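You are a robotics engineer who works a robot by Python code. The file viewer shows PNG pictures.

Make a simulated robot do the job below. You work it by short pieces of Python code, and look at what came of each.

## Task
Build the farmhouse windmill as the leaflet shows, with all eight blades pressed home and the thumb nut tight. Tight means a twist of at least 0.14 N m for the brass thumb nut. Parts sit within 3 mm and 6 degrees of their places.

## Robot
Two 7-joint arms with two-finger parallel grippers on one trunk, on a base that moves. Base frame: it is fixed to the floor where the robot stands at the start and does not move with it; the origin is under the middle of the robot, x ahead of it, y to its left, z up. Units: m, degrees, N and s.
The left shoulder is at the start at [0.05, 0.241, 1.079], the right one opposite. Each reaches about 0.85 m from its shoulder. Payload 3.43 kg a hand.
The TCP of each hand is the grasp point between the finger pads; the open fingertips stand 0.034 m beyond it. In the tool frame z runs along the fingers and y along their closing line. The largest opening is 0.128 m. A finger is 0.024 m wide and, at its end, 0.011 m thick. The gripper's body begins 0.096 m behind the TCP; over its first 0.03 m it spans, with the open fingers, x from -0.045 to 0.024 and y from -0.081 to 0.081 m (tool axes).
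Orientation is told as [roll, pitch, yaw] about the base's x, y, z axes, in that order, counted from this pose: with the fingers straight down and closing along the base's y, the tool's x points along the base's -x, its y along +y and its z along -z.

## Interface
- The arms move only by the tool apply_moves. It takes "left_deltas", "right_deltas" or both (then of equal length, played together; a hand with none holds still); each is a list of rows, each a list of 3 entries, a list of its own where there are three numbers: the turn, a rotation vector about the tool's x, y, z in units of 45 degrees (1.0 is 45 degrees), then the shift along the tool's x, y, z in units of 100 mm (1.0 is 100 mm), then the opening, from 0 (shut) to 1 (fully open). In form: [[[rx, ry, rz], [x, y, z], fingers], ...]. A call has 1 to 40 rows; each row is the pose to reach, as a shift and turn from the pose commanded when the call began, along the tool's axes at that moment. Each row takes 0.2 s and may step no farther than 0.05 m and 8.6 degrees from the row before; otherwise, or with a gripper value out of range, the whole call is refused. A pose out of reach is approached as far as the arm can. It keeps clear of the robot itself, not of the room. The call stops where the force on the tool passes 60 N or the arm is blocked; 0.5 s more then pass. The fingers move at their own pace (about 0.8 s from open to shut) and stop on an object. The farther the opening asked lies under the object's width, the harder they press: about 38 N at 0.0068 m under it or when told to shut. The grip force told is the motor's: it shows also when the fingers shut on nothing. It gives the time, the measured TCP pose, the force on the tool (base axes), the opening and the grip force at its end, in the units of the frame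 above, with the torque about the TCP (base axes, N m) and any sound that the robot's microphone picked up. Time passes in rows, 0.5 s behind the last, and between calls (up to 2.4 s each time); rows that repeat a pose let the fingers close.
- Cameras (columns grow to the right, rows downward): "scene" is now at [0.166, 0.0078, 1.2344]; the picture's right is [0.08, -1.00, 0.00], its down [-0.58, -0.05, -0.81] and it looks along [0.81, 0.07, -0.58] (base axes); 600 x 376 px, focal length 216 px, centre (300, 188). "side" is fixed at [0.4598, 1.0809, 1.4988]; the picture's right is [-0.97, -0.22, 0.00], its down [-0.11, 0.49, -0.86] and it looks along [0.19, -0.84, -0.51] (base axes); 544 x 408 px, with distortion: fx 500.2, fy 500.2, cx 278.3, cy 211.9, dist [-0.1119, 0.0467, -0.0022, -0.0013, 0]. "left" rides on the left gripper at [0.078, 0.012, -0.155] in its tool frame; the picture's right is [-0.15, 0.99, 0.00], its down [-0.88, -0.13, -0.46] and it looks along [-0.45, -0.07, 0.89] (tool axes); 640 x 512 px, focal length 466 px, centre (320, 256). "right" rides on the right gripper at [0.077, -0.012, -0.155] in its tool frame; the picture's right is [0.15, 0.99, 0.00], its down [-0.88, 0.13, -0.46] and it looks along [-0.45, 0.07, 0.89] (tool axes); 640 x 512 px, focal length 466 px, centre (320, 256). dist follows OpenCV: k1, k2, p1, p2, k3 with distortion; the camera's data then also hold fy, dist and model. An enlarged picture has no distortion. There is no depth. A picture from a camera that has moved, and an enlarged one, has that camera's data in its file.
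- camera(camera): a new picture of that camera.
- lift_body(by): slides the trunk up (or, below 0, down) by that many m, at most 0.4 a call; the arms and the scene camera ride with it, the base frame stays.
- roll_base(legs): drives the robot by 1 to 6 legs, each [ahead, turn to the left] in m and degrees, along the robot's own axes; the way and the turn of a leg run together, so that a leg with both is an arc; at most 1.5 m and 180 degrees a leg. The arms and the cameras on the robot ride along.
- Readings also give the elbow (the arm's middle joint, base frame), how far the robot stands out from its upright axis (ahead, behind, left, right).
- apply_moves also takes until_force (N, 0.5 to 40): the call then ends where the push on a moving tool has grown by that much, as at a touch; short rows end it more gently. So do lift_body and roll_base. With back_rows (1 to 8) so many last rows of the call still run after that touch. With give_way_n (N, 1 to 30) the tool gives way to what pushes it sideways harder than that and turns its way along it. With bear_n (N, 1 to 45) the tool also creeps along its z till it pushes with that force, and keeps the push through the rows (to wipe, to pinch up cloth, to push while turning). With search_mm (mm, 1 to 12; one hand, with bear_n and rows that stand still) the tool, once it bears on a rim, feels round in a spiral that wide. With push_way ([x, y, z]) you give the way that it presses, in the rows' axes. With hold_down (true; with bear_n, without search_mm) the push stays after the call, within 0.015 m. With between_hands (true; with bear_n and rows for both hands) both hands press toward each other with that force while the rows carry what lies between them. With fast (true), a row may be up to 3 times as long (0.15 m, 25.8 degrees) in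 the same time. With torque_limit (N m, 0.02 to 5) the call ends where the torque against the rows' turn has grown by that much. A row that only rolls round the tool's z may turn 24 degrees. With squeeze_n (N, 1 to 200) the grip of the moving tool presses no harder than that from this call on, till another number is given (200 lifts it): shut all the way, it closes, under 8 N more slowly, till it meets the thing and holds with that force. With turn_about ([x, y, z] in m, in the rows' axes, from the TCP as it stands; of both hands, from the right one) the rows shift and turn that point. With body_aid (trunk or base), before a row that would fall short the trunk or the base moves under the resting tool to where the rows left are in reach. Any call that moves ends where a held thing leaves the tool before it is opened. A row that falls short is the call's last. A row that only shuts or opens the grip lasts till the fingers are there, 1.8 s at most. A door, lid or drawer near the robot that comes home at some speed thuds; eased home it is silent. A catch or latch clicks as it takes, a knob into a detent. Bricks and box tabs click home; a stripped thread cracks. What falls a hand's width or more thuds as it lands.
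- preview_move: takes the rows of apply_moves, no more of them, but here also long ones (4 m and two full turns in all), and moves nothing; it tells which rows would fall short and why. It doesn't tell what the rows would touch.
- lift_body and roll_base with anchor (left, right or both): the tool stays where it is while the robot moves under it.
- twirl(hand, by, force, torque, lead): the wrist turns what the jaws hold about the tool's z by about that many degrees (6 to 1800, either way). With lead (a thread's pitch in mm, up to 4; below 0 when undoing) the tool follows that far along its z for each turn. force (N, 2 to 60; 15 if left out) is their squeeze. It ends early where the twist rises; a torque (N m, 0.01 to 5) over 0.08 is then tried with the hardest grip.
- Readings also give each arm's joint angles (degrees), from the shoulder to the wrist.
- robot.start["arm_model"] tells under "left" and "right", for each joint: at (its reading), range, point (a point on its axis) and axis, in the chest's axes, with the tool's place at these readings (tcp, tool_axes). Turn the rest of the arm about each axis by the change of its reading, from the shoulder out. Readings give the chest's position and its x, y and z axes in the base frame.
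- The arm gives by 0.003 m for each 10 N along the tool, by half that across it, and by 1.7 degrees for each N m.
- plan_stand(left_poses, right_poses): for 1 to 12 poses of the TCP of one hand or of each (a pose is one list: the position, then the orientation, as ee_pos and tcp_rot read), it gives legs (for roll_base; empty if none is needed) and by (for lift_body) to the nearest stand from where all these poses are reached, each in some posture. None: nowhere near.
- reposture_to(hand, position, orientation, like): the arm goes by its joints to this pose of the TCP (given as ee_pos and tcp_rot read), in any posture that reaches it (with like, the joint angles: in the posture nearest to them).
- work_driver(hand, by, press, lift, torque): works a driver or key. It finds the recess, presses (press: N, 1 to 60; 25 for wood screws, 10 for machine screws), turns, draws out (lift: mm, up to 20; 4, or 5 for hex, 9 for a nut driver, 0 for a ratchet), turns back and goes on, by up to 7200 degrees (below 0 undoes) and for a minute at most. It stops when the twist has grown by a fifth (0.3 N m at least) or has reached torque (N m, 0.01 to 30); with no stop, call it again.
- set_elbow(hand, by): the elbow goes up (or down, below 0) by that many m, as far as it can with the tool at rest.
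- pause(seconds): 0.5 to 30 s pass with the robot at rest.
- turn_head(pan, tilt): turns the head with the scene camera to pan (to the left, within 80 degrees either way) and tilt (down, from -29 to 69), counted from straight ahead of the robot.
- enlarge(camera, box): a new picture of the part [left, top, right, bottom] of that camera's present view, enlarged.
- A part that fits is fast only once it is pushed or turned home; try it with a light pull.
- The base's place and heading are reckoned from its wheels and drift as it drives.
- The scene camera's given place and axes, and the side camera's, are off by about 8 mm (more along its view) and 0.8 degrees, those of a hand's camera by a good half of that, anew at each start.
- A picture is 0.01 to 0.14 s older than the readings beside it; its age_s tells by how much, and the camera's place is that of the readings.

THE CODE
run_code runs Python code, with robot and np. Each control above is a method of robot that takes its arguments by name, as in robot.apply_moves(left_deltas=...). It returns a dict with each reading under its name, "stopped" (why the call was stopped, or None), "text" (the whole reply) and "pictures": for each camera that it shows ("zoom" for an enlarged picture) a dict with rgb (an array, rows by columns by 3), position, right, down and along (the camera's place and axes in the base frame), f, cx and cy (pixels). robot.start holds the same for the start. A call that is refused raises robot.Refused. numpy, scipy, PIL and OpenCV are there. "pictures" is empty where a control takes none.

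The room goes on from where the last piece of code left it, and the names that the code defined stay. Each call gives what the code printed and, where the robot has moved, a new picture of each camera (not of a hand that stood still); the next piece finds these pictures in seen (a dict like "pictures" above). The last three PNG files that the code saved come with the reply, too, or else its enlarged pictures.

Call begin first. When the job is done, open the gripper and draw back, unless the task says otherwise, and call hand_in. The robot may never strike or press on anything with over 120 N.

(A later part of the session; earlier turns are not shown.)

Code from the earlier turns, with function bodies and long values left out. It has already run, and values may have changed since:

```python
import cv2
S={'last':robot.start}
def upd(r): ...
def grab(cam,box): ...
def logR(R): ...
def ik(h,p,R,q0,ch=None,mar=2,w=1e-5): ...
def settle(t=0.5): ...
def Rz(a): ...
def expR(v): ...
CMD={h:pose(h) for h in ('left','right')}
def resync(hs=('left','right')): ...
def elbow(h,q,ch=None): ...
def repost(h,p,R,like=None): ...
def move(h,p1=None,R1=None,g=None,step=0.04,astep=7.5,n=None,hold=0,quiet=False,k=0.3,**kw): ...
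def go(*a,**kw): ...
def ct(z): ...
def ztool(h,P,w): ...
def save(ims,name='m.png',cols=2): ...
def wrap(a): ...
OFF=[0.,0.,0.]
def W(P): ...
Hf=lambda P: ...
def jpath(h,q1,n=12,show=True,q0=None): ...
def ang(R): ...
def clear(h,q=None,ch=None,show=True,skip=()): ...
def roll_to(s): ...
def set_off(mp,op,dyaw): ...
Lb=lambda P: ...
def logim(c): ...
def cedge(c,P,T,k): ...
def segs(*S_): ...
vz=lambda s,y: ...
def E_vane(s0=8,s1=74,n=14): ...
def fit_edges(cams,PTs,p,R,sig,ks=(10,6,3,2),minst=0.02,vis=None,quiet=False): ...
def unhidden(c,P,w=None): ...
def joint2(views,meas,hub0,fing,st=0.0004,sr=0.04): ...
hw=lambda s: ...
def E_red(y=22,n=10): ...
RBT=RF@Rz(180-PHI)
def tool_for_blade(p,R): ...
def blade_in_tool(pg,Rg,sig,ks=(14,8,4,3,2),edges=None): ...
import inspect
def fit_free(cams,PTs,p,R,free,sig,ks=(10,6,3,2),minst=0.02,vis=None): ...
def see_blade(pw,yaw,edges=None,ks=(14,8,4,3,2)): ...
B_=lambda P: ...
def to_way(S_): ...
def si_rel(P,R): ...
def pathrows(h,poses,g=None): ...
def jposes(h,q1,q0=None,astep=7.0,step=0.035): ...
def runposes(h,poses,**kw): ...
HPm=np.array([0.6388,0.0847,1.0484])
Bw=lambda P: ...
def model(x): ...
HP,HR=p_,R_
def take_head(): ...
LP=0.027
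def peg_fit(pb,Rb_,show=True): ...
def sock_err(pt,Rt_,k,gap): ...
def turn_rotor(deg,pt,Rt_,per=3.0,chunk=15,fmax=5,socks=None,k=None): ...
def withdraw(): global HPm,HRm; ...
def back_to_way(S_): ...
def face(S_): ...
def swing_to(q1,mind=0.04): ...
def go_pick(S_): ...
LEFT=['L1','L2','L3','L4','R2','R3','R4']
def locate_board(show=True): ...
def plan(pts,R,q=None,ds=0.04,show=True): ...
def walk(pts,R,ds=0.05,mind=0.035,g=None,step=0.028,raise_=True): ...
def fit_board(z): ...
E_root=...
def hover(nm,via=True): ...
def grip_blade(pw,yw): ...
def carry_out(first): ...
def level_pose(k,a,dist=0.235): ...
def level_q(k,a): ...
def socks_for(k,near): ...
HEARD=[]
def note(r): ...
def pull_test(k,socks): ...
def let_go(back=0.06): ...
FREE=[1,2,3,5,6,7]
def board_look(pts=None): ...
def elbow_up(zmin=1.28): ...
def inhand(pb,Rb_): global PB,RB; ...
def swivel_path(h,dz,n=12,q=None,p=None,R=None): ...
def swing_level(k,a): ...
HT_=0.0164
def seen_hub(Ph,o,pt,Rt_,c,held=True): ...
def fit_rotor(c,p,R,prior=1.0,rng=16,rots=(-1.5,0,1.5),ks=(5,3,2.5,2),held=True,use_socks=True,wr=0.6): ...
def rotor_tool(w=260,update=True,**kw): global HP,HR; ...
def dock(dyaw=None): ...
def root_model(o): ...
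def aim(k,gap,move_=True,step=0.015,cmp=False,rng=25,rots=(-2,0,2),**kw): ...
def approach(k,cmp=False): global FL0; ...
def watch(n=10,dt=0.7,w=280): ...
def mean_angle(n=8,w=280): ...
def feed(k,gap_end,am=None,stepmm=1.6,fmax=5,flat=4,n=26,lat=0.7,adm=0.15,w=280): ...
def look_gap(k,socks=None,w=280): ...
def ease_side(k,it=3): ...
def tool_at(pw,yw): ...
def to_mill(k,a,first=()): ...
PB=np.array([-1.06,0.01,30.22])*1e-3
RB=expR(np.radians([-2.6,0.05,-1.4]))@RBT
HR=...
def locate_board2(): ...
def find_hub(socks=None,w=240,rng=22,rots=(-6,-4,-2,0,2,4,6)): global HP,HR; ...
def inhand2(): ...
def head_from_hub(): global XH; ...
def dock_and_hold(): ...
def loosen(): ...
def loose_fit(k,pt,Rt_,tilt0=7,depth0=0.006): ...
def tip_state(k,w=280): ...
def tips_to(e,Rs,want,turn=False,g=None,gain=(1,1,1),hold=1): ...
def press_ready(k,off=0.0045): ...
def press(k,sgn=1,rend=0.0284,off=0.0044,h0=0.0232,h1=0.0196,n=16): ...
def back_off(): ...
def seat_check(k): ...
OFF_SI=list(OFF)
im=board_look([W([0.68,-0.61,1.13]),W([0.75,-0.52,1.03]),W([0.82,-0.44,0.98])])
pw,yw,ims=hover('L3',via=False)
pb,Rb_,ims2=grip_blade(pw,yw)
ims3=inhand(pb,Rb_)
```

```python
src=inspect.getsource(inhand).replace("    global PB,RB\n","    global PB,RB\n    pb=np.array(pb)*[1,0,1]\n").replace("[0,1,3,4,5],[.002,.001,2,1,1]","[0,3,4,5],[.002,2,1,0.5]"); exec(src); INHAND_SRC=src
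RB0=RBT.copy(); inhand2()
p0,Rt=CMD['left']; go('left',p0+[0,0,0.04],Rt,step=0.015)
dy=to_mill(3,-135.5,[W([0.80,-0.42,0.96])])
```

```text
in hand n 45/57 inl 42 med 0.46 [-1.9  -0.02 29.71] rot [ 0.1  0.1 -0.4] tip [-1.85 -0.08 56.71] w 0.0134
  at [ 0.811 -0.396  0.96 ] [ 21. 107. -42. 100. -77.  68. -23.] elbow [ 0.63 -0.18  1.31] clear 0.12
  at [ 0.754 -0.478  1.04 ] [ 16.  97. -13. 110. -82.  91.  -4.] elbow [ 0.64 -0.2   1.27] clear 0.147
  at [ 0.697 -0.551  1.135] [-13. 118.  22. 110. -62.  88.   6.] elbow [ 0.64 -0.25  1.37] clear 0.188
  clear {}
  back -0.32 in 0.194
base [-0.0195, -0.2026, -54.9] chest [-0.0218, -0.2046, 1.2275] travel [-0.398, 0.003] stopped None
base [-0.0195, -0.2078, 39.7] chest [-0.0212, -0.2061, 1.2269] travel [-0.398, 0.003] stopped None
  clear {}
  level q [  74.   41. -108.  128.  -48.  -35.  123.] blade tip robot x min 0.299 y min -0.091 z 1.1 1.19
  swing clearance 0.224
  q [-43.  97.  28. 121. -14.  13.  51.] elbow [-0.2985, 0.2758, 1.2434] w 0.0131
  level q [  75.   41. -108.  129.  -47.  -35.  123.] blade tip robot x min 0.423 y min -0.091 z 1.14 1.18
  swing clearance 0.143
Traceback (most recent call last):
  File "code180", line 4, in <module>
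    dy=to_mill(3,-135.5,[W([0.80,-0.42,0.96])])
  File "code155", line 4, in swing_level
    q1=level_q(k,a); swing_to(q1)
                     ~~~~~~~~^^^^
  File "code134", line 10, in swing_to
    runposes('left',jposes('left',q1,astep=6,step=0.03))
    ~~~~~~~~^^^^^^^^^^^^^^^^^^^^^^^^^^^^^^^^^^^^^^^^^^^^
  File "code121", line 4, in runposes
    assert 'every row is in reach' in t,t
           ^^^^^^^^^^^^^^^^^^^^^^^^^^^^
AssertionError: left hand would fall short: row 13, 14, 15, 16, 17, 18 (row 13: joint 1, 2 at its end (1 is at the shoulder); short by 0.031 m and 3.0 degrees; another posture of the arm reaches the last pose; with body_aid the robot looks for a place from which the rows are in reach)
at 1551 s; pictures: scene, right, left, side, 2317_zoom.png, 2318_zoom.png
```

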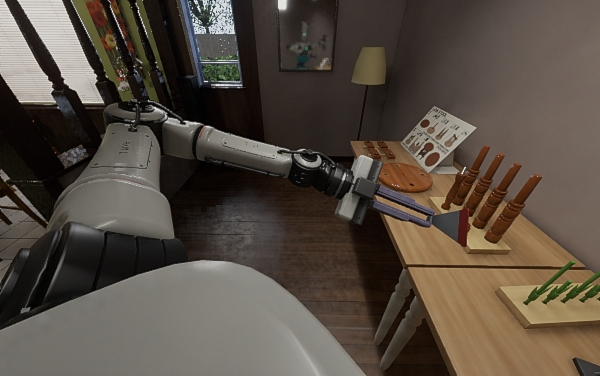

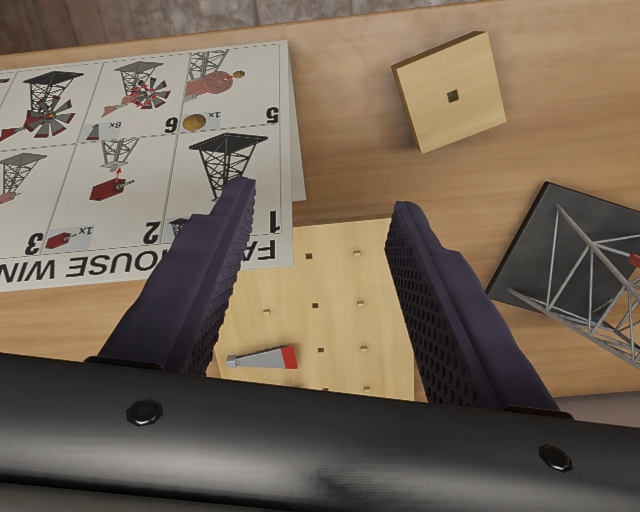

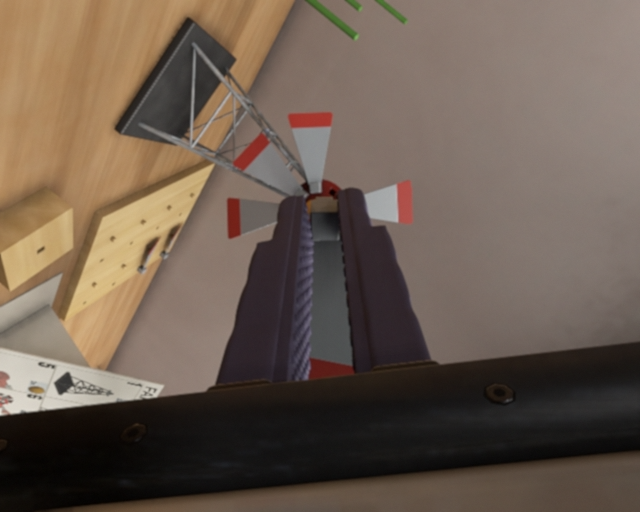

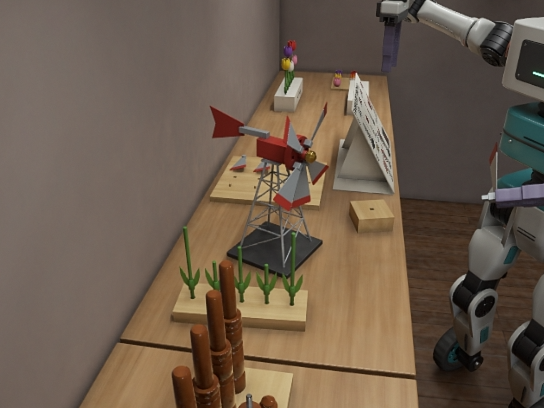

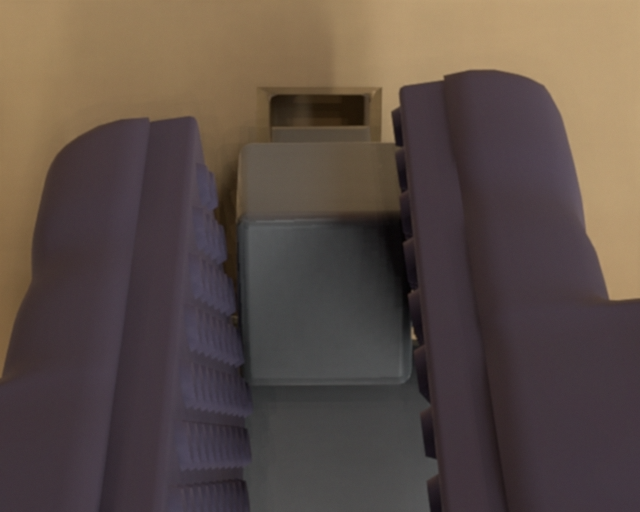

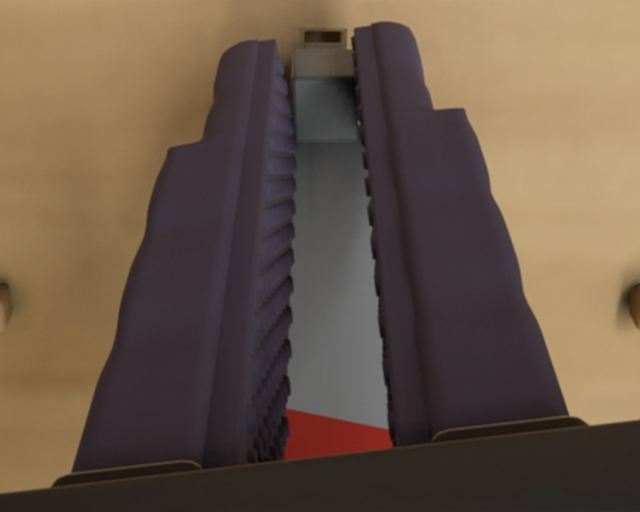

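```python
qn=np.array(S['last']['left_joint angles']); p_,R_=CMD['left']; print(qn,p_,S['last']['left_gripper_width'])
q1,e=ik('left',p_,R_,[100,80,-115,121,-14,13,51]); print(q1.round(0),e,elbow('left',q1).round(2)); jpath('left',q1,7)
try:
    repost('left',p_,R_,like=q1); settle(); resync(('left',)); print(S['last']['left_joint angles'],S['last']['left_gripper_width'])
except robot.Refused as ex: print('refused',ex)
ims=inhand2(); save(ims)
```

```text
[-42.9  96.7  28.2 120.8 -14.   12.6  51.3] [0.2104 0.284  1.0941] 0.0131
[ 106.   86. -118.  121.  -32.   14.   67.] 7.080178341669143e-06 [-0.3   0.27  1.22]
    [0.21 0.29 1.09] 0.224
    [0.2 0.3 1.1] 0.225
    [0.19 0.31 1.1 ] 0.225
    [0.19 0.31 1.09] 0.225
    [0.2  0.3  1.09] 0.225
    [0.2  0.29 1.09] 0.225
    [0.21 0.28 1.09] 0.224
t=1556.0 stopped=None
 left p=[0.2111, 0.2836, 1.0937] rpy=[67.0, -41.9, -82.6] F=[0.0, -0.2, 0.0] M=[-0.01, -0.03, 0.0] w=0.0134 g=38.3 q=[82.3, 86.4, -96.0, 120.7, -32.1, 13.8, 65.7]
[82.8, 86.5, -95.9, 120.8, -33.3, 14.0, 67.3] 0.0134
  in hand n 45/57 inl 38 med 0.51 [-2.08 -0.03 29.71] rot [-0.   0.1 -0.7] tip [-2.02 -0.02 56.71] w 0.0134
at 1556 s; pictures: scene, side, m.png
```

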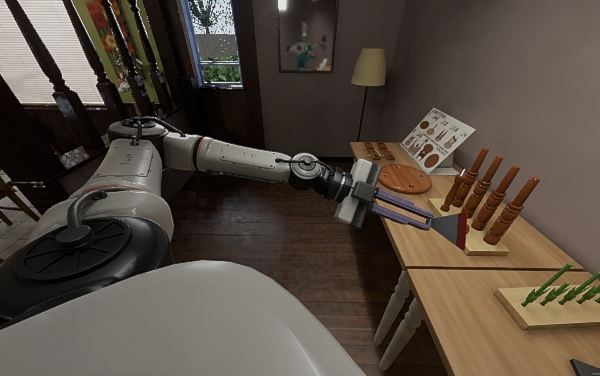

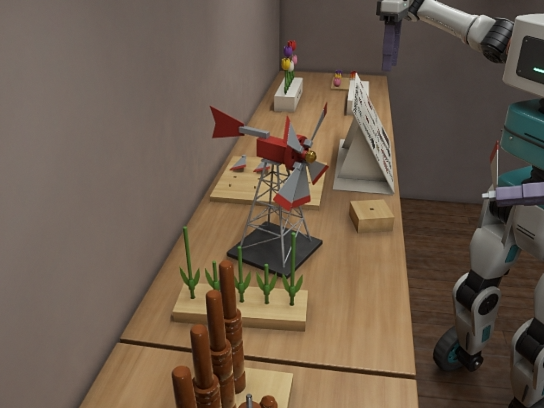

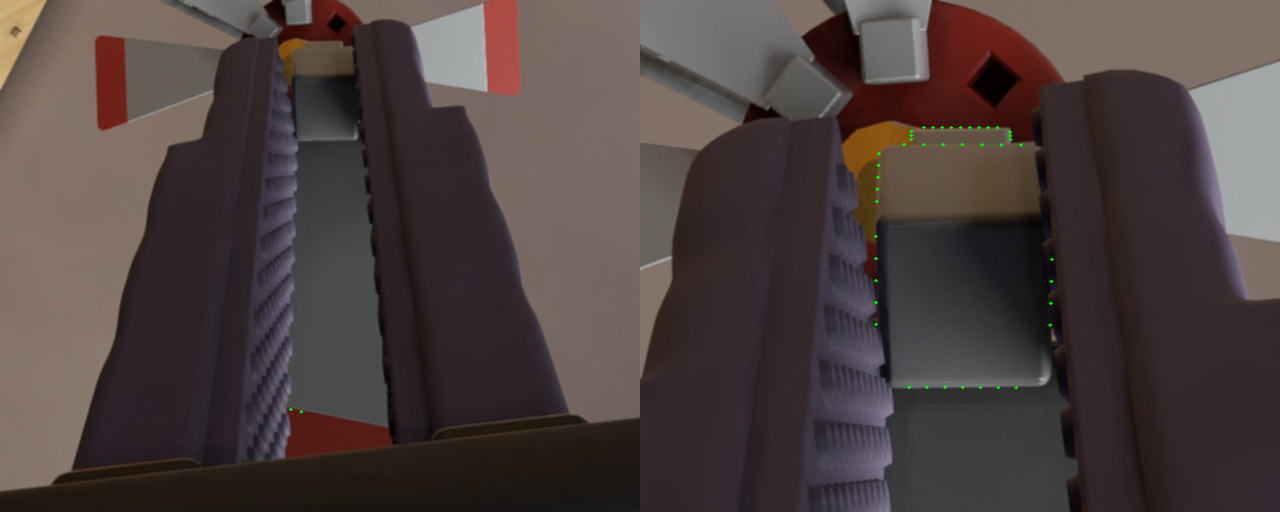

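```python
q1=level_q(3,-135.5); q0=np.array(S['last']['left_joint angles'])
swing_to(q0+(q1-q0)*0.5); q1=level_q(3,-135.5); swing_to(q1); upd(robot.turn_head(pan=-15,tilt=28)); settle(); elbow_up(1.17)
dy,im,info=find_hub(); ims=inhand2(); save([im,ims[1]])
```

```text
level q [  73.   41. -108.  128.  -49.  -34.  124.] blade tip robot x min 0.423 y min -0.091 z 1.14 1.18
  swing clearance 0.2
  q [ 70.  64. -93. 124. -29.  -8.  80.] elbow [-0.1979, 0.3101, 1.178] w 0.0134
  level q [  73.   41. -108.  128.  -49.  -34.  124.] blade tip robot x min 0.423 y min -0.091 z 1.15 1.18
  swing clearance 0.143
  q [ 50.  42. -83. 127. -33. -22.  96.] elbow [-0.1158, 0.2792, 1.0775] w 0.0133
  elbow [-0.0663, 0.3055, 1.1694] [77.4, 39.5, -112.0, 127.1, -50.7, -36.9, 127.1]
  clear {}
  hub score 0.106 s46/46 r138/142 rms 0.34 shift [ 3.3 -2.5 -0.2] rot [0.9 0.6 0.1] dyaw 1.1
  in hand n 45/57 inl 41 med 0.49 [-1.92  0.03 29.71] rot [ 0.2 -0.4 -0.6] tip [-2.13 -0.05 56.71] w 0.0134
at 1565 s; pictures: scene, left, side, m.png
```

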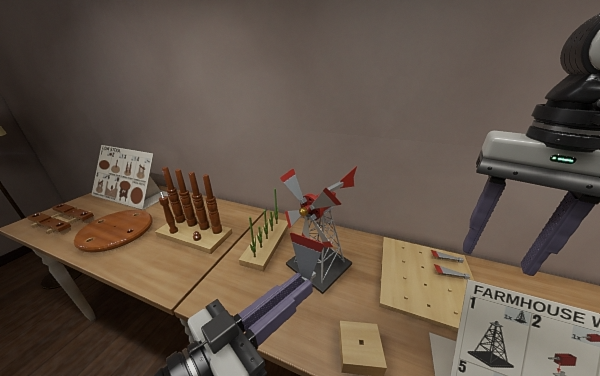

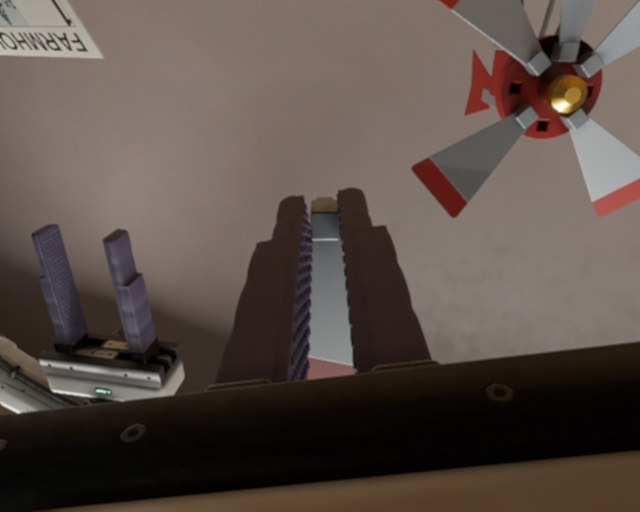

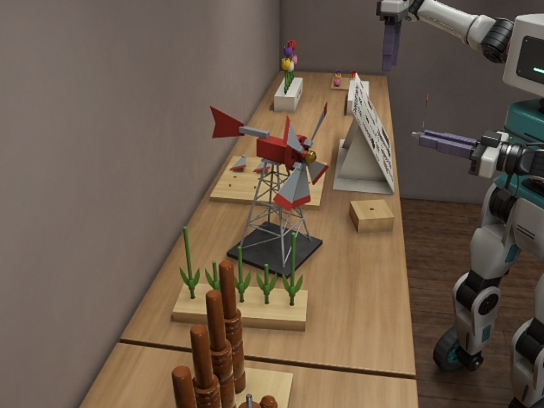

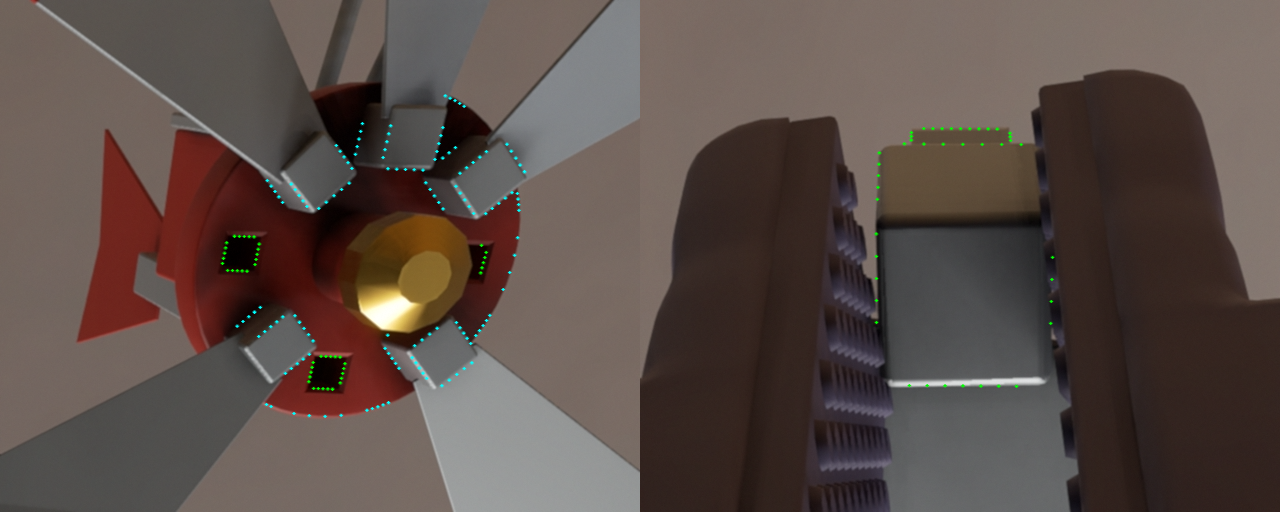

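```python
dock_and_hold(); approach(3)
```

```text
OFF [-0.0009  0.0113  0.6   ]
base [-0.0226, -0.2081, 43.5] chest [-0.0214, -0.2055, 1.2323] travel [-0.404, -0.003] stopped None
base [0.1206, -0.0683, 43.0] chest [0.1215, -0.0674, 1.2326] travel [-0.404, -0.002] stopped None
[ 0.1215 -0.0674 43.1806] [ 0.1218 -0.0688 41.1   ]
  hub score 0.111 s60/60 r110/112 rms 0.33 shift [-1.8  1.1  0.2] rot [1.  0.8 0.4] dyaw 0.9
  OFF [-0.0028  0.0124  0.6   ]
  head guess [  0.6911   0.0754   1.0642 -19.0178]
fit n=86 inl=85 med=0.08
head [  0.6921   0.0756   1.0651 -19.1377]
  servo err mm [0.2 0.5 0.5] deg [-0.07  0.25  0.25]
  right width 0.0357
  right net force [-0.2 -0.1  2.8] M [-0.03, 0.02, 0.01]
  OFF [-0.0022  0.0121  0.7623]
  head vs guess [ 1.   0.1  0.9 -0.1] [-65.4  -0.6 -18. ]
  hub score 0.110 s60/60 r112/112 rms 0.35 ang -136.9 | peg radial,tang,gap [  1.19  13.27 120.55] rot [1.79 0.29 1.09]
  hub score 0.108 s60/60 r132/132 rms 0.33 ang -135.5 | peg radial,tang,gap [ 4.61 -0.31 59.69] rot [ 0.56  0.03 -1.02]
  hub score 0.102 s55/55 r133/133 rms 0.32 ang -136.9 | peg radial,tang,gap [-1.17  0.27 31.03] rot [-0.13  0.17  1.07]
  hub score 0.093 s40/40 r117/121 rms 0.29 ang -136.0 | peg radial,tang,gap [-1.38 -0.62  9.61] rot [ 0.3   0.13 -0.71]
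  hub score 0.105 s40/40 r118/120 rms 0.32 ang -135.7 | peg radial,tang,gap [ 0.02 -0.27  4.31] rot [-0.15 -0.05 -0.58]
  F [-0.3  0.3 -0.3] [77.2, 18.9, -107.1, 106.9, -45.2, -33.7, 128.7]
at 1594 s; pictures: scene, right, left, side, h.png, m.png
```

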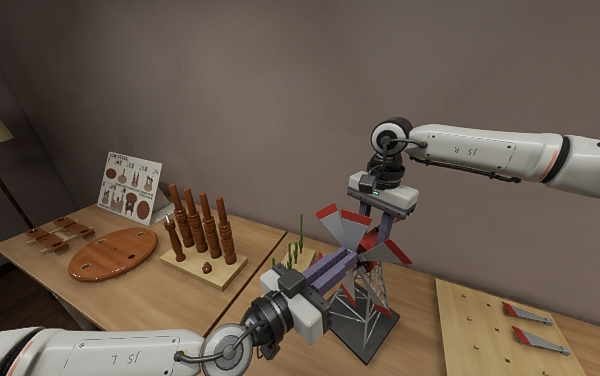

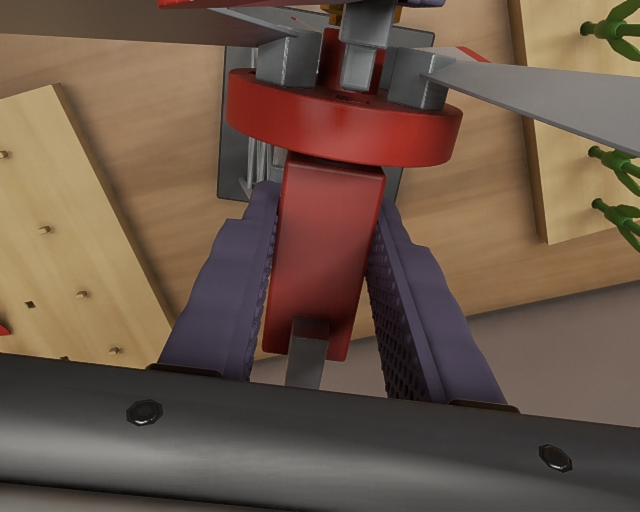

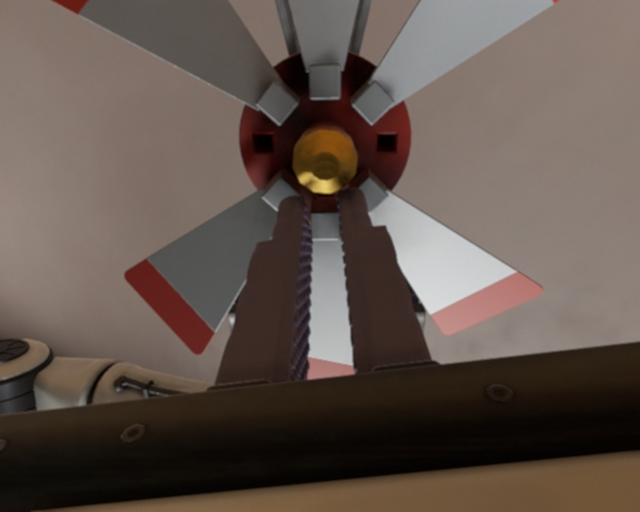

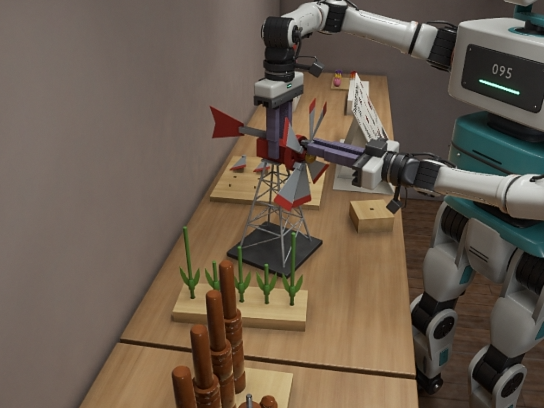

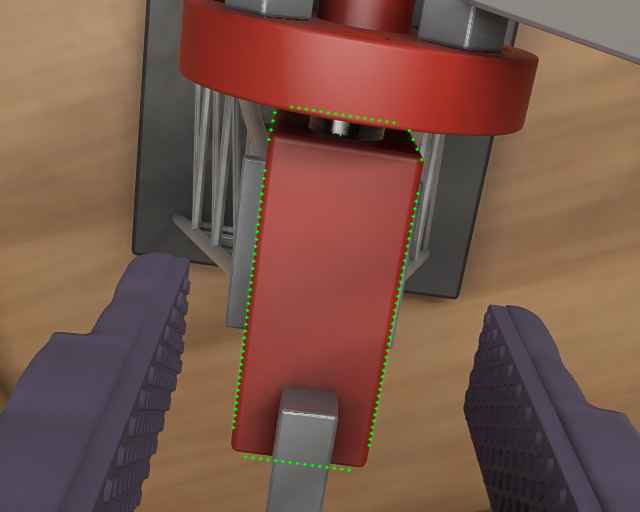

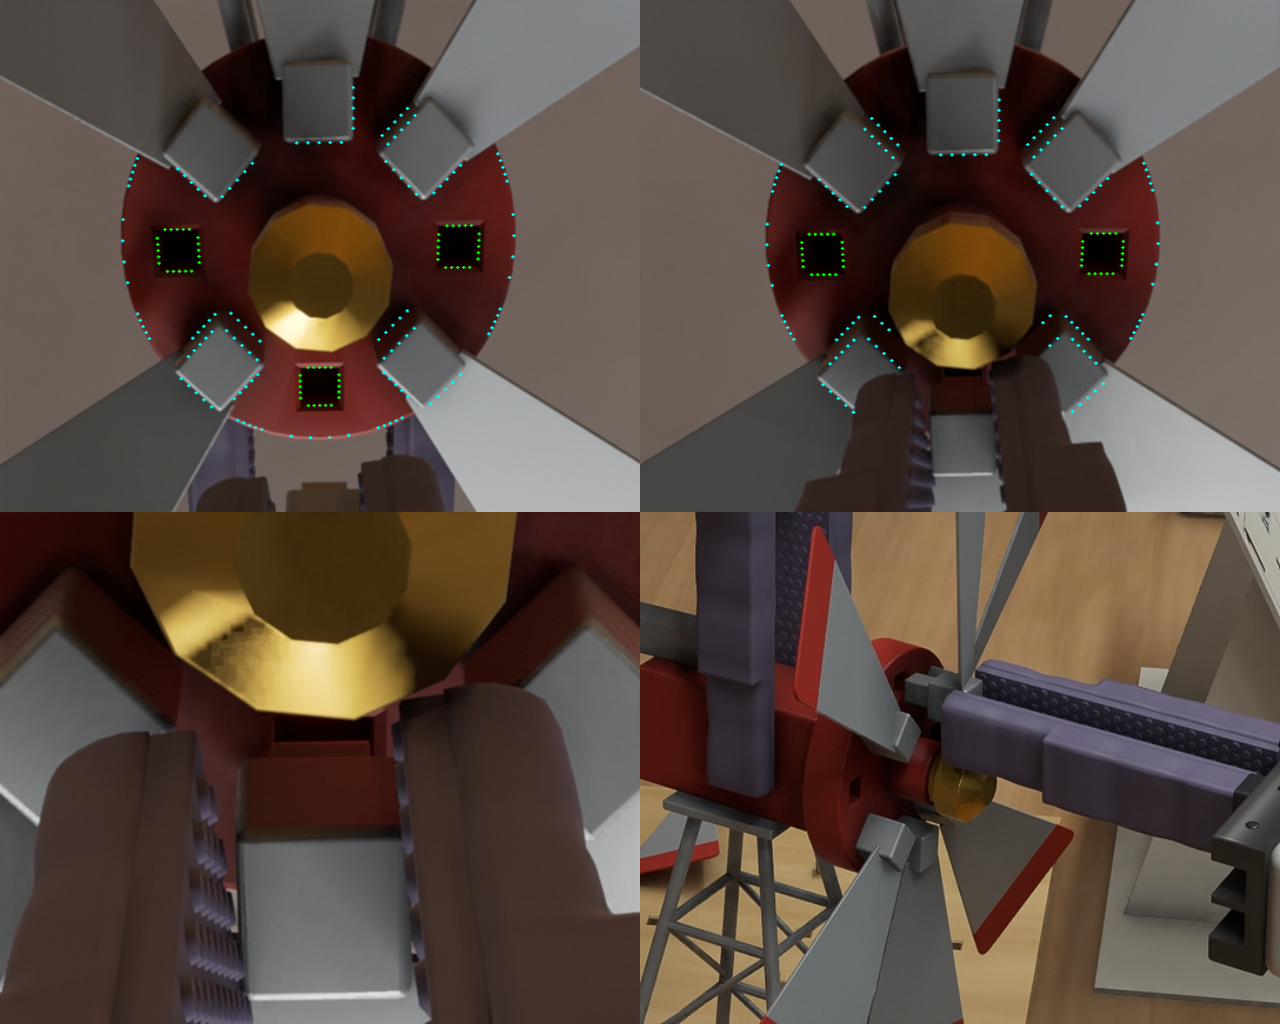

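```python
am,pp=mean_angle(5); HEARD.clear()
e,Ft,im=feed(3,-0.0057,am=am,fmax=2.5,stepmm=1.4); print(HEARD)
def turn_loose(k,targets,depth=-0.0056):
    e,Ft,pt,Rt_,im=look_gap(k)
    global HR
    for tgt in targets:
        d=wrap(tgt-ang(HR)); turn_rotor(d,pt,Rt_,per=2.5,chunk=12); HR=HR@Rz(d); e,Ft,pt,Rt_,im=look_gap(k)
        assert e[2]<-0.0035,'peg is creeping out'
        er=sock_err(pt,Rt_,k,0)[3]; dz=0 if abs(e[2]-depth)<0.0005 else (e[2]-depth)*0.8
        if Ft[2]<-2.2: dz=-0.0005
        fl=Ft*[1,1,0]; dl=np.clip(fl*0.2e-3,-0.0006,0.0006) if np.linalg.norm(fl)>1.5 else np.zeros(3)
        if dz or dl.any():
            p0,R0_=CMD['left']; go('left',p0+R0_@(dl-Rt_[:,2]*dz),R0_,k=0,hold=1); e,Ft,pt,Rt_,im=look_gap(k)
    return e,Ft,pt,Rt_,im
e,Ft,pt,Rt_,im=turn_loose(3,[-158,-180]); save([im],'m.png',1)
```

```text
angles [-137.1 -136.  -137.2 -136.  -137.1]
  peg [0.1 0.  4.3] rot [-0.1 -0.1 -0.1] ang -136.2 F tool [-0.7 -0.6 -1.3] R ax -0.7 w 0.0134  s40/40 r116/120 rms 0.30
  peg [ 0.4 -0.5  2.5] rot [-0.1 -0.1  1. ] ang -137.3 F tool [-0.  -0.6 -0.2] R ax 0.7 w 0.0134  s41/41 r118/122 rms 0.32
  peg [-0.5 -0.1  2. ] rot [-0.1 -0.1  1. ] ang -137.3 F tool [-0.7 -0.7 -0.8] R ax 0.3 w 0.0134  s39/40 r118/121 rms 0.31
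  peg [ 0.7 -0.3  2.2] rot [-0.1 -0.1  0.9] ang -137.2 F tool [ 0.6 -0.1 -0.3] R ax 0.2 w 0.0134  s40/40 r119/120 rms 0.34
  peg [0.7 0.2 1.7] rot [-0.2 -0.1  0.7] ang -137.0 F tool [-0.6 -0.4 -1.2] R ax -0.9 w 0.0134  s40/40 r119/122 rms 0.32
  peg [-0.1 -0.2  1.9] rot [-0.2 -0.   0.7] ang -137.0 F tool [-0.7 -0.1 -0.4] R ax -0.7 w 0.0134  s40/40 r117/120 rms 0.31
  peg [-0.5 -0.1  0. ] rot [-0.2 -0.1  1. ] ang -137.3 F tool [-0.5 -1.3 -0.4] R ax -0.1 w 0.0134  s40/40 r119/120 rms 0.34
  peg [-0.1 -0.1 -0.6] rot [-0.1 -0.   1.4] ang -137.7 F tool [-0.1 -0.7 -0.8] R ax 0.2 w 0.0134  s40/40 r116/120 rms 0.32
  peg [-0.1 -0.2 -1.7] rot [-0.3 -0.   0.9] ang -137.3 F tool [-1.7 -1.2 -0.7] R ax -0.1 w 0.0134  s40/40 r115/118 rms 0.32
  peg [-0.1 -0.2 -2.8] rot [-0.4 -0.1  1.5] ang -137.9 F tool [-0.3 -0.5 -1.2] R ax -0.1 w 0.0134  s40/40 r115/118 rms 0.32
  peg [ 0.   0.  -3.4] rot [-0.2 -1.2 -1.1] ang -135.2 F tool [ 1.5 -0.5 -0.4] R ax -0.5 w 0.0134  s40/40 r118/119 rms 0.34
  peg [ 0.1 -0.1 -5.1] rot [-0.6 -0.6 -1. ] ang -135.3 F tool [ 0.9 -0.  -1.6] R ax -0.6 w 0.0134  s40/40 r116/116 rms 0.34
  peg [ 0.1 -0.2 -5.2] rot [-0.6 -0.1 -0.6] ang -135.7 F tool [ 2.  -0.8  0.2] R ax -0.3 w 0.0134  s40/40 r117/118 rms 0.37
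  peg [-0.3 -0.2 -6.1] rot [-0.2 -0.2 -0.7] ang -135.7 F tool [-1.1 -0.3 -0.8] R ax -0.1 w 0.0134  s40/40 r116/116 rms 0.35
[]
  peg [-0.5 -0.3 -6.2] rot [-0.1 -0.1 -0.8] ang -135.6 F tool [-1.5  0.5 -1.2] hub [-65.1   0.6 -18.6]  s40/40 r114/116 rms 0.32
  turned -12.0 F [-0.4  0.   0.5] M [0.04, 0.08, 0.06] q [  80.   16. -110.  106.  -44.  -37.  119.]
  turned -22.4 F [-2.8  2.3  1. ] M [0.0, -0.04, 0.12] q [  83.   14. -114.  106.  -44.  -40.  112.]
  peg [-0.5 -0.3 -5.8] rot [-0.3  0.  -0.9] ang -157.7 F tool [-0.9 -1.3 -0.3] hub [-64.7  -0.4 -18.7]  s40/40 r114/117 rms 0.31
  peg [-0.4 -0.2 -5.6] rot [-0.3  0.   0.5] ang -159.2 F tool [ 0.3 -0.1 -1. ] hub [-64.9  -0.5 -18.9]  s40/40 r116/117 rms 0.32
  turned -12.0 F [-0.6  0.6  0. ] M [0.01, 0.0, 0.03] q [  86.   12. -118.  106.  -45.  -44.  104.]
  turned -20.8 F [-0.9  0.3  0.7] M [-0.03, 0.01, 0.02] q [  88.   10. -120.  106.  -45.  -46.   98.]
  peg [-0.3 -0.2 -5.5] rot [-0.1 -0.7 -0.1] ang -179.1 F tool [-0.9 -0.4 -0.7] hub [-64.6  -0.  -18.5]  s40/40 r115/116 rms 0.32
at 1622 s; pictures: scene, left, side, m.png
```

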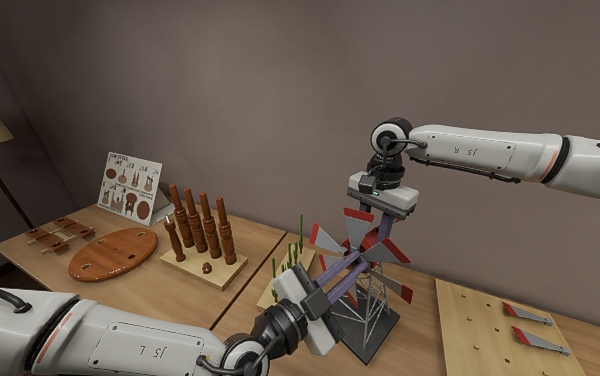

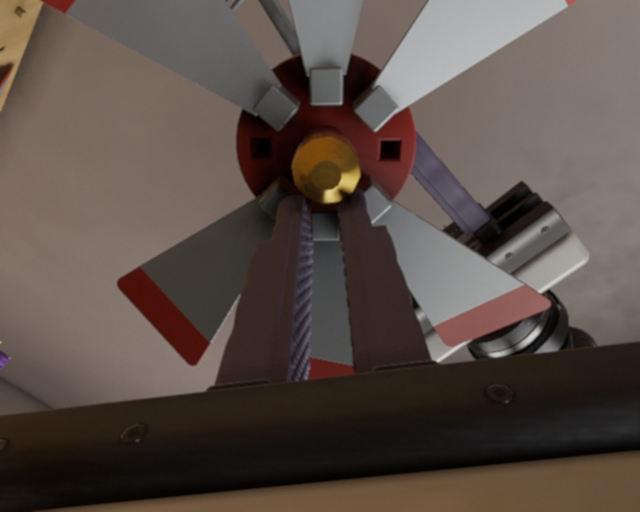

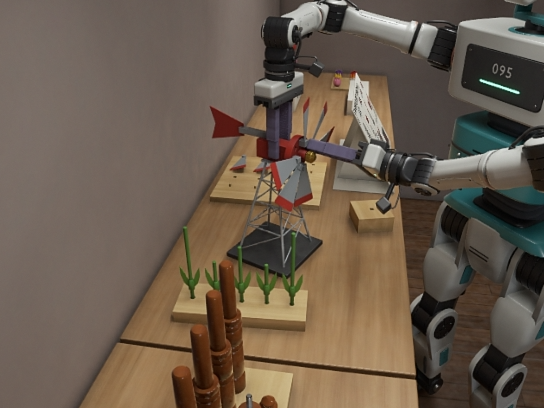

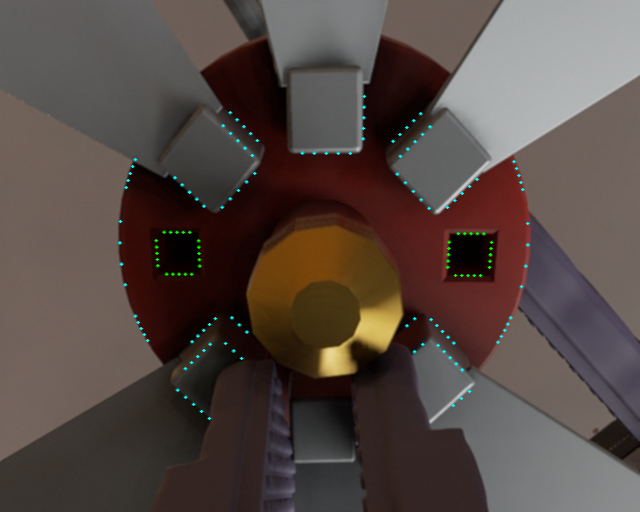

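```python
e,Ft,pt,Rt_,im=turn_loose(3,[-202,-225,-248,-270,-292,-315],depth=-0.0057); clear('left')
z=ztool('left',PB+[0,0,0.01],140); save([im,z['rgb']])
```

```text
peg [-0.4 -0.2 -5.5] rot [-0.2 -0.6  0.4] ang -179.6 F tool [-0.8 -0.  -0.4] hub [-64.2   0.6 -18.3]  s40/40 r113/116 rms 0.32
  turned -12.0 F [-1.6  0.6  0.4] M [-0.01, -0.06, -0.02] q [  91.    8. -124.  106.  -44.  -49.   89.]
  turned -22.4 F [-1.  -0.1  2.5] M [0.01, -0.07, -0.03] q [  92.    6. -126.  106.  -44.  -51.   81.]
  peg [ 0.3 -0.4 -5.6] rot [ 0.5 -1.8  3.5] ang 154.8 F tool [-1.5  0.9 -0.7] hub [-65.    0.3 -18. ]  s40/40 r107/118 rms 0.34
  peg [-0.2 -0.1 -5.7] rot [-0.1 -0.9 -0.9] ang 159.2 F tool [-0.2  0.6 -0.3] hub [-65.5  -0.4 -18.5]  s40/40 r111/116 rms 0.35
  turned -12.0 F [-0.3 -0.5  0.9] M [-0.02, -0.01, -0.03] q [  92.    5. -127.  105.  -45.  -51.   69.]
  turned -24.0 F [-0.6 -0.2  0.8] M [0.03, -0.05, 0.02] q [  93.    5. -128.  105.  -44.  -52.   58.]
  turned -24.2 F [-0.8  0.2  0.3] M [-0.04, -0.01, 0.03] q [  93.    5. -128.  106.  -44.  -52.   58.]
  peg [-0.2 -0.2 -4.8] rot [-0.3 -1.1 -2.4] ang 136.5 F tool [-0.8 -0.1 -0. ] hub [-64.1  -0.6 -17.5]  s40/40 r110/116 rms 0.33
  peg [-0.1 -0.3 -5.2] rot [-1.  -1.5 -1.9] ang 136.0 F tool [-0.   1.4 -1. ] hub [-63.7  -0.8 -17.5]  s40/40 r106/115 rms 0.37
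  turned -12.0 F [-1.8  0.7  0.7] M [0.02, -0.01, 0.04] q [  92.    5. -127.  106.  -43.  -52.   44.]
  turned -24.0 F [-1.1 -1.3  1.1] M [-0.01, -0.05, 0.0] q [  92.    5. -128.  105.  -44.  -52.   33.]
  peg [ 0.1 -0.4 -5.2] rot [-1.8 -1.  -2.3] ang 112.3 F tool [ 1.1  1.  -0.9] hub [-64.6  -0.  -18. ]  s40/40 r110/116 rms 0.41
  peg [-0.  -0.3 -5.6] rot [-1.8 -1.1 -3.1] ang 113.0 F tool [-1.6  1.1 -1.7] hub [-64.5  -0.5 -17.5]  s40/40 r109/116 rms 0.40
  turned -12.0 F [0.1 0.5 1.6] M [-0.04, -0.06, 0.02] q [  92.    5. -128.  104.  -45.  -53.   22.]
  turned -23.0 F [ 0.2 -0.1  1. ] M [-0.05, -0.09, 0.08] q [  90.    6. -127.  104.  -46.  -52.    9.]
  peg [ 0.1 -0.4 -5.4] rot [-1.9 -0.9 -1.5] ang 88.6 F tool [ 1.5  1.3 -0.8] hub [-64.1  -0.5 -18.6]  s40/40 r114/118 rms 0.39
  peg [-0.1 -0.4 -5.7] rot [-1.8 -1.  -1.9] ang 88.9 F tool [-0.2  0.7  0.3] hub [-64.3  -0.3 -18.7]  s40/40 r108/116 rms 0.39
  turned -12.0 F [-0.7 -1.   1.7] M [0.01, -0.04, 0.02] q [  90.    6. -127.  103.  -45.  -52.   -3.]
  turned -20.9 F [-1.4  0.2  0.8] M [-0.05, -0.07, 0.0] q [  89.    6. -127.  102.  -47.  -52.  -11.]
  peg [ 0.1 -0.1 -5.9] rot [-1.2 -1.3 -3.6] ang 69.7 F tool [ 0.5  0.4 -1.2] hub [-64.6  -0.1 -17.8]  s40/40 r112/114 rms 0.40
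  turned -12.0 F [-0.4  0.5  1.3] M [0.0, -0.04, 0.01] q [  90.    6. -127.  103.  -46.  -52.  -22.]
  turned -24.0 F [-1.4  0.4  1.2] M [-0.02, -0.04, 0.03] q [  90.    6. -128.  102.  -47.  -52.  -33.]
  turned -24.7 F [-1.1 -0.3  0.1] M [0.0, -0.02, -0.03] q [  90.    6. -128.  103.  -47.  -52.  -34.]
  peg [-0.  -0.2 -4.9] rot [-1.8 -1.6 -3.4] ang 44.8 F tool [ 0.   0.8 -0.4] hub [-65.1  -0.5 -18.3]  s40/40 r112/117 rms 0.39
  peg [ 0.2 -0.1 -5.5] rot [-1.7 -1.6 -3.5] ang 44.8 F tool [-0.   0.6 -1.7] hub [-64.6  -0.5 -18.2]  s40/40 r113/116 rms 0.41
  clear {'tower': (0.117, 'body'), 'stems': (0.143, 'body')}
at 1657 s; pictures: scene, left, side, m.png
```

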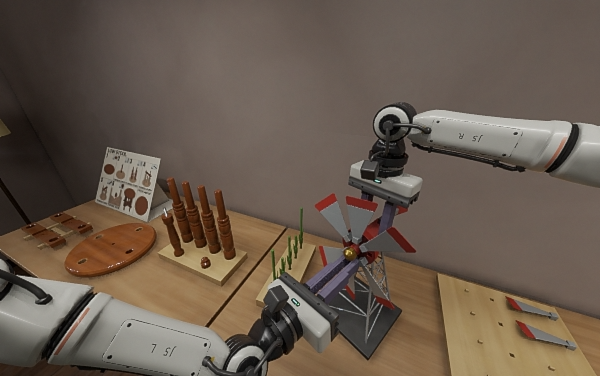

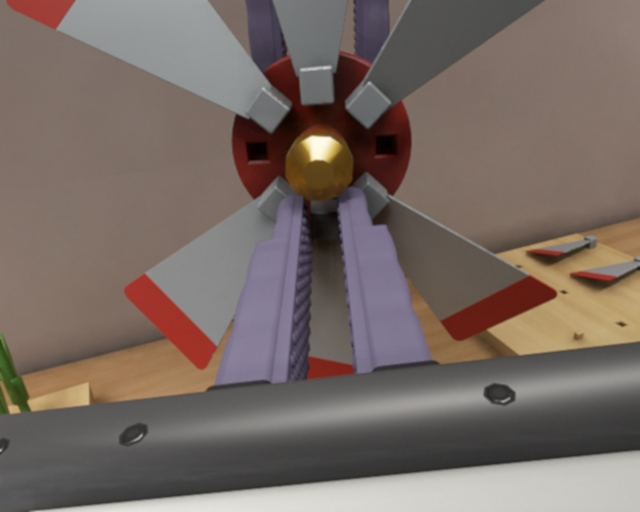

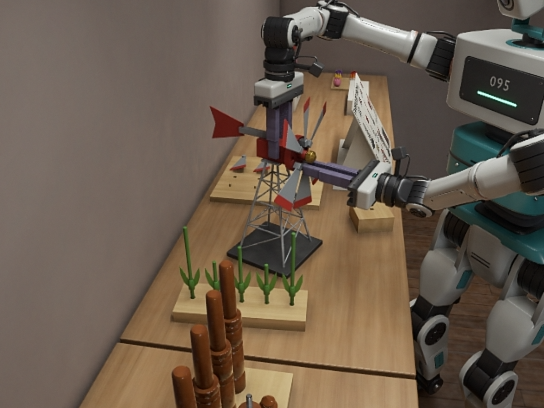

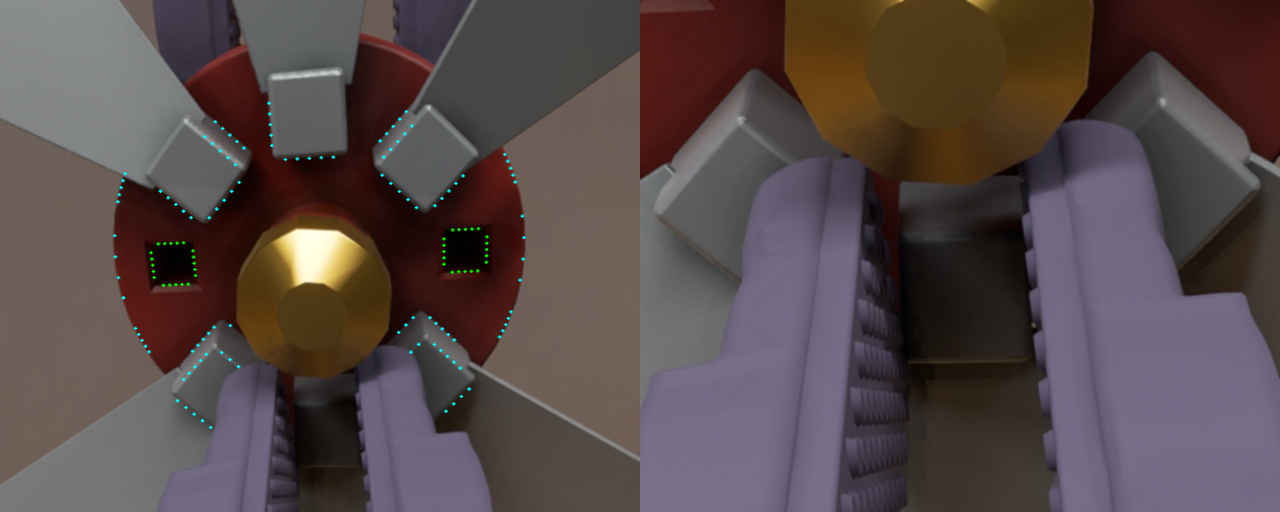

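```python
def square_up(k,it=3):
    for i in range(it):
        e,Ft,pt,Rt_,im=look_gap(k); dp,dR,e,er=sock_err(pt,Rt_,k,0)
        if np.abs(er).max()<1.0: break
        Q=expR(logR(dR)*0.6); c=PB+RB@[0,0,-LP+0.003]; fl=Ft*[1,1,0]; dl=np.clip(fl*0.2e-3,-0.0006,0.0006) if np.linalg.norm(fl)>1.5 else np.zeros(3)
        p0,R0_=CMD['left']; go('left',p0+R0_@(c-Q@c+dl),R0_@Q,k=0,hold=1,astep=1.5)
square_up(3,4)
e,Ft,im=feed(3,-0.0068,fmax=2.2,stepmm=0.5,n=5); print(ang(HR))
```

```text
peg [-0.  -0.2 -5.6] rot [-1.7 -1.6 -3.6] ang 44.9 F tool [-0.3  1.6 -1.7] hub [-64.6  -0.6 -18.3]  s40/40 r113/116 rms 0.39
  peg [ 0.2 -0.3 -5.2] rot [-0.8 -0.9 -2.2] ang 45.6 F tool [ 0.5  1.1 -0.4] hub [-64.7  -1.2 -18. ]  s40/40 r113/116 rms 0.39
  peg [-0.2 -0.2 -5.8] rot [-0.1 -0.4 -1.1] ang 45.8 F tool [-0.4  0.2 -0.4] hub [-64.8  -1.  -18.2]  s40/40 r114/117 rms 0.38
  peg [-0.2 -0.3 -5.6] rot [-0.1  0.  -1.1] ang 46.7 F tool [-0.4  0.6 -1.4] hub [-65.   -1.  -17.6]  s40/40 r113/117 rms 0.38
  peg [ 0.1 -0.2 -5.9] rot [-0.1  0.1  0.1] ang 46.2 F tool [ 0.1  0.6 -1.3] R ax 1.0 w 0.0134  s40/40 r113/117 rms 0.38
  peg [-0.  -0.2 -6.1] rot [-0.   0.   0.3] ang 46.0 F tool [-0.2  0.6 -1.3] R ax 1.5 w 0.0134  s40/40 r114/117 rms 0.39
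  peg [-0.  -0.3 -6.2] rot [-0.1 -0.2  0.5] ang 45.7 F tool [ 0.6  0.6 -4.1] R ax 0.9 w 0.0134  s40/40 r113/119 rms 0.38
45.73601314384731
at 1666 s; pictures: scene, left, side, 2532_zoom.png, 2535_zoom.png, 2538_zoom.png
```

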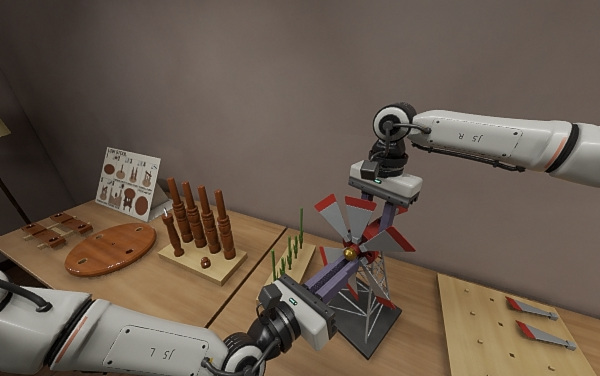

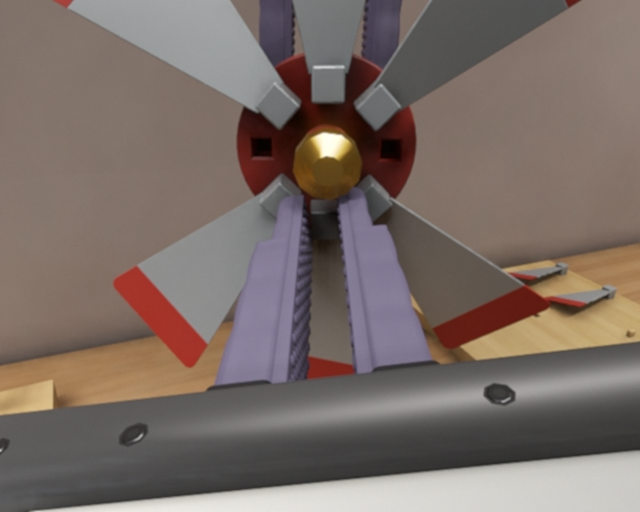

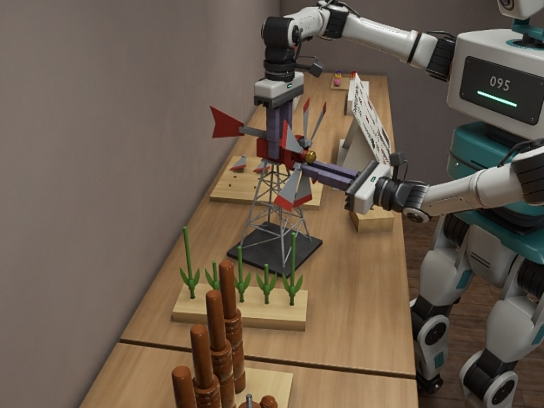

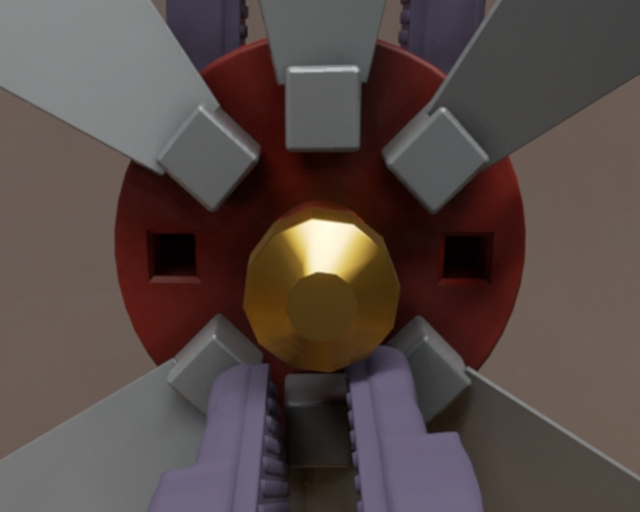

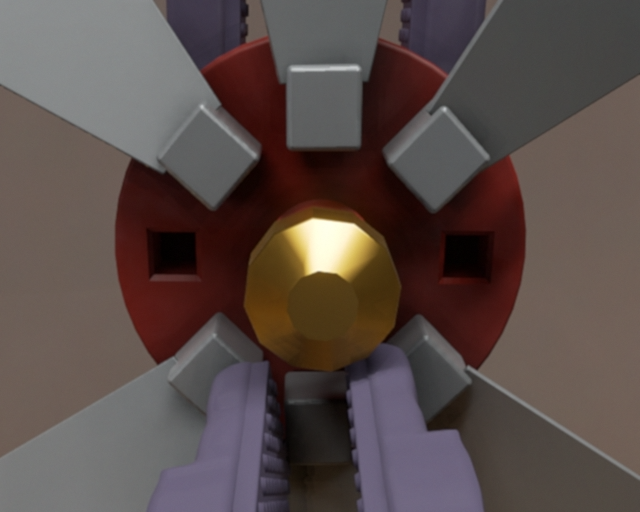

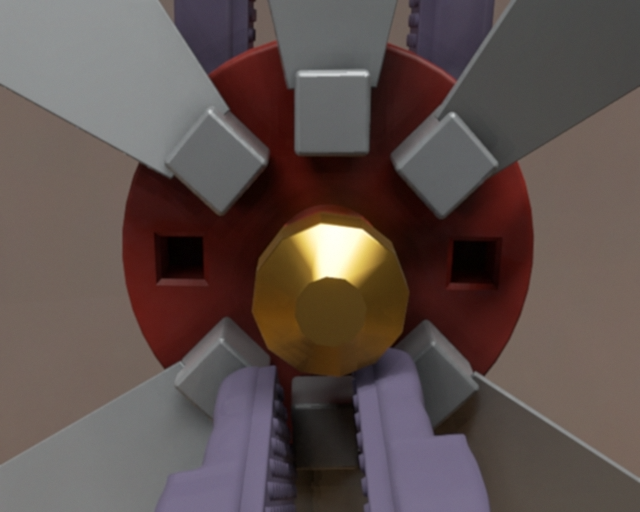

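```python
ims=loosen()
pt,Rt_,info,im,R=rotor_tool(w=280); print(info,ang(HR)); ims2,p_,R_=loose_fit(3,pt,Rt_)
Rs=Rt_@Rz(45*3); top=Rs.T@(p_-pt); assert top[2]<0.0245 and abs(top[1])<0.002
HEARD.clear(); e,Fs,Rs,im=press_ready(3); save(ims+[ims2[1],im])
```

```text
score 0.080 s40/40 r114/116 rms 0.39 48.62018095143339
  loose n 32/43 inl 31 med 0.13 tip [-0.9 -0.3 -5.2] top [ 2.  -0.1 21.7] rot [-0.4  6.2 -0.4] root top in tool z 34.8
  tips r,t,h [27.4 -2.  22.4] rot [0.  0.5 7.7] ang 47.4 F r,t,out [-1.2  1.4  1. ] R ax 0.2  s40/55 r115/119 rms 0.38
  tips r,t,h [26.9 -2.5 27.6] rot [0.1 0.5 6.7] ang 48.5 F r,t,out [-0.8  0.2  1.2] R ax 0.6  s40/55 r117/123 rms 0.39
  tips r,t,h [33.1 -0.5 27.1] rot [0.  0.3 0.3] ang 48.1 F r,t,out [0.  0.3 0.2] R ax 1.1  s40/46 r120/131 rms 0.40
  tips r,t,h [33.4  0.4 23.5] rot [-0.5  0.3 -0.3] ang 48.5 F r,t,out [-0.1  0.1  1.9] R ax 1.1  s40/44 r114/123 rms 0.36
at 1673 s; pictures: scene, left, side, m.png
```

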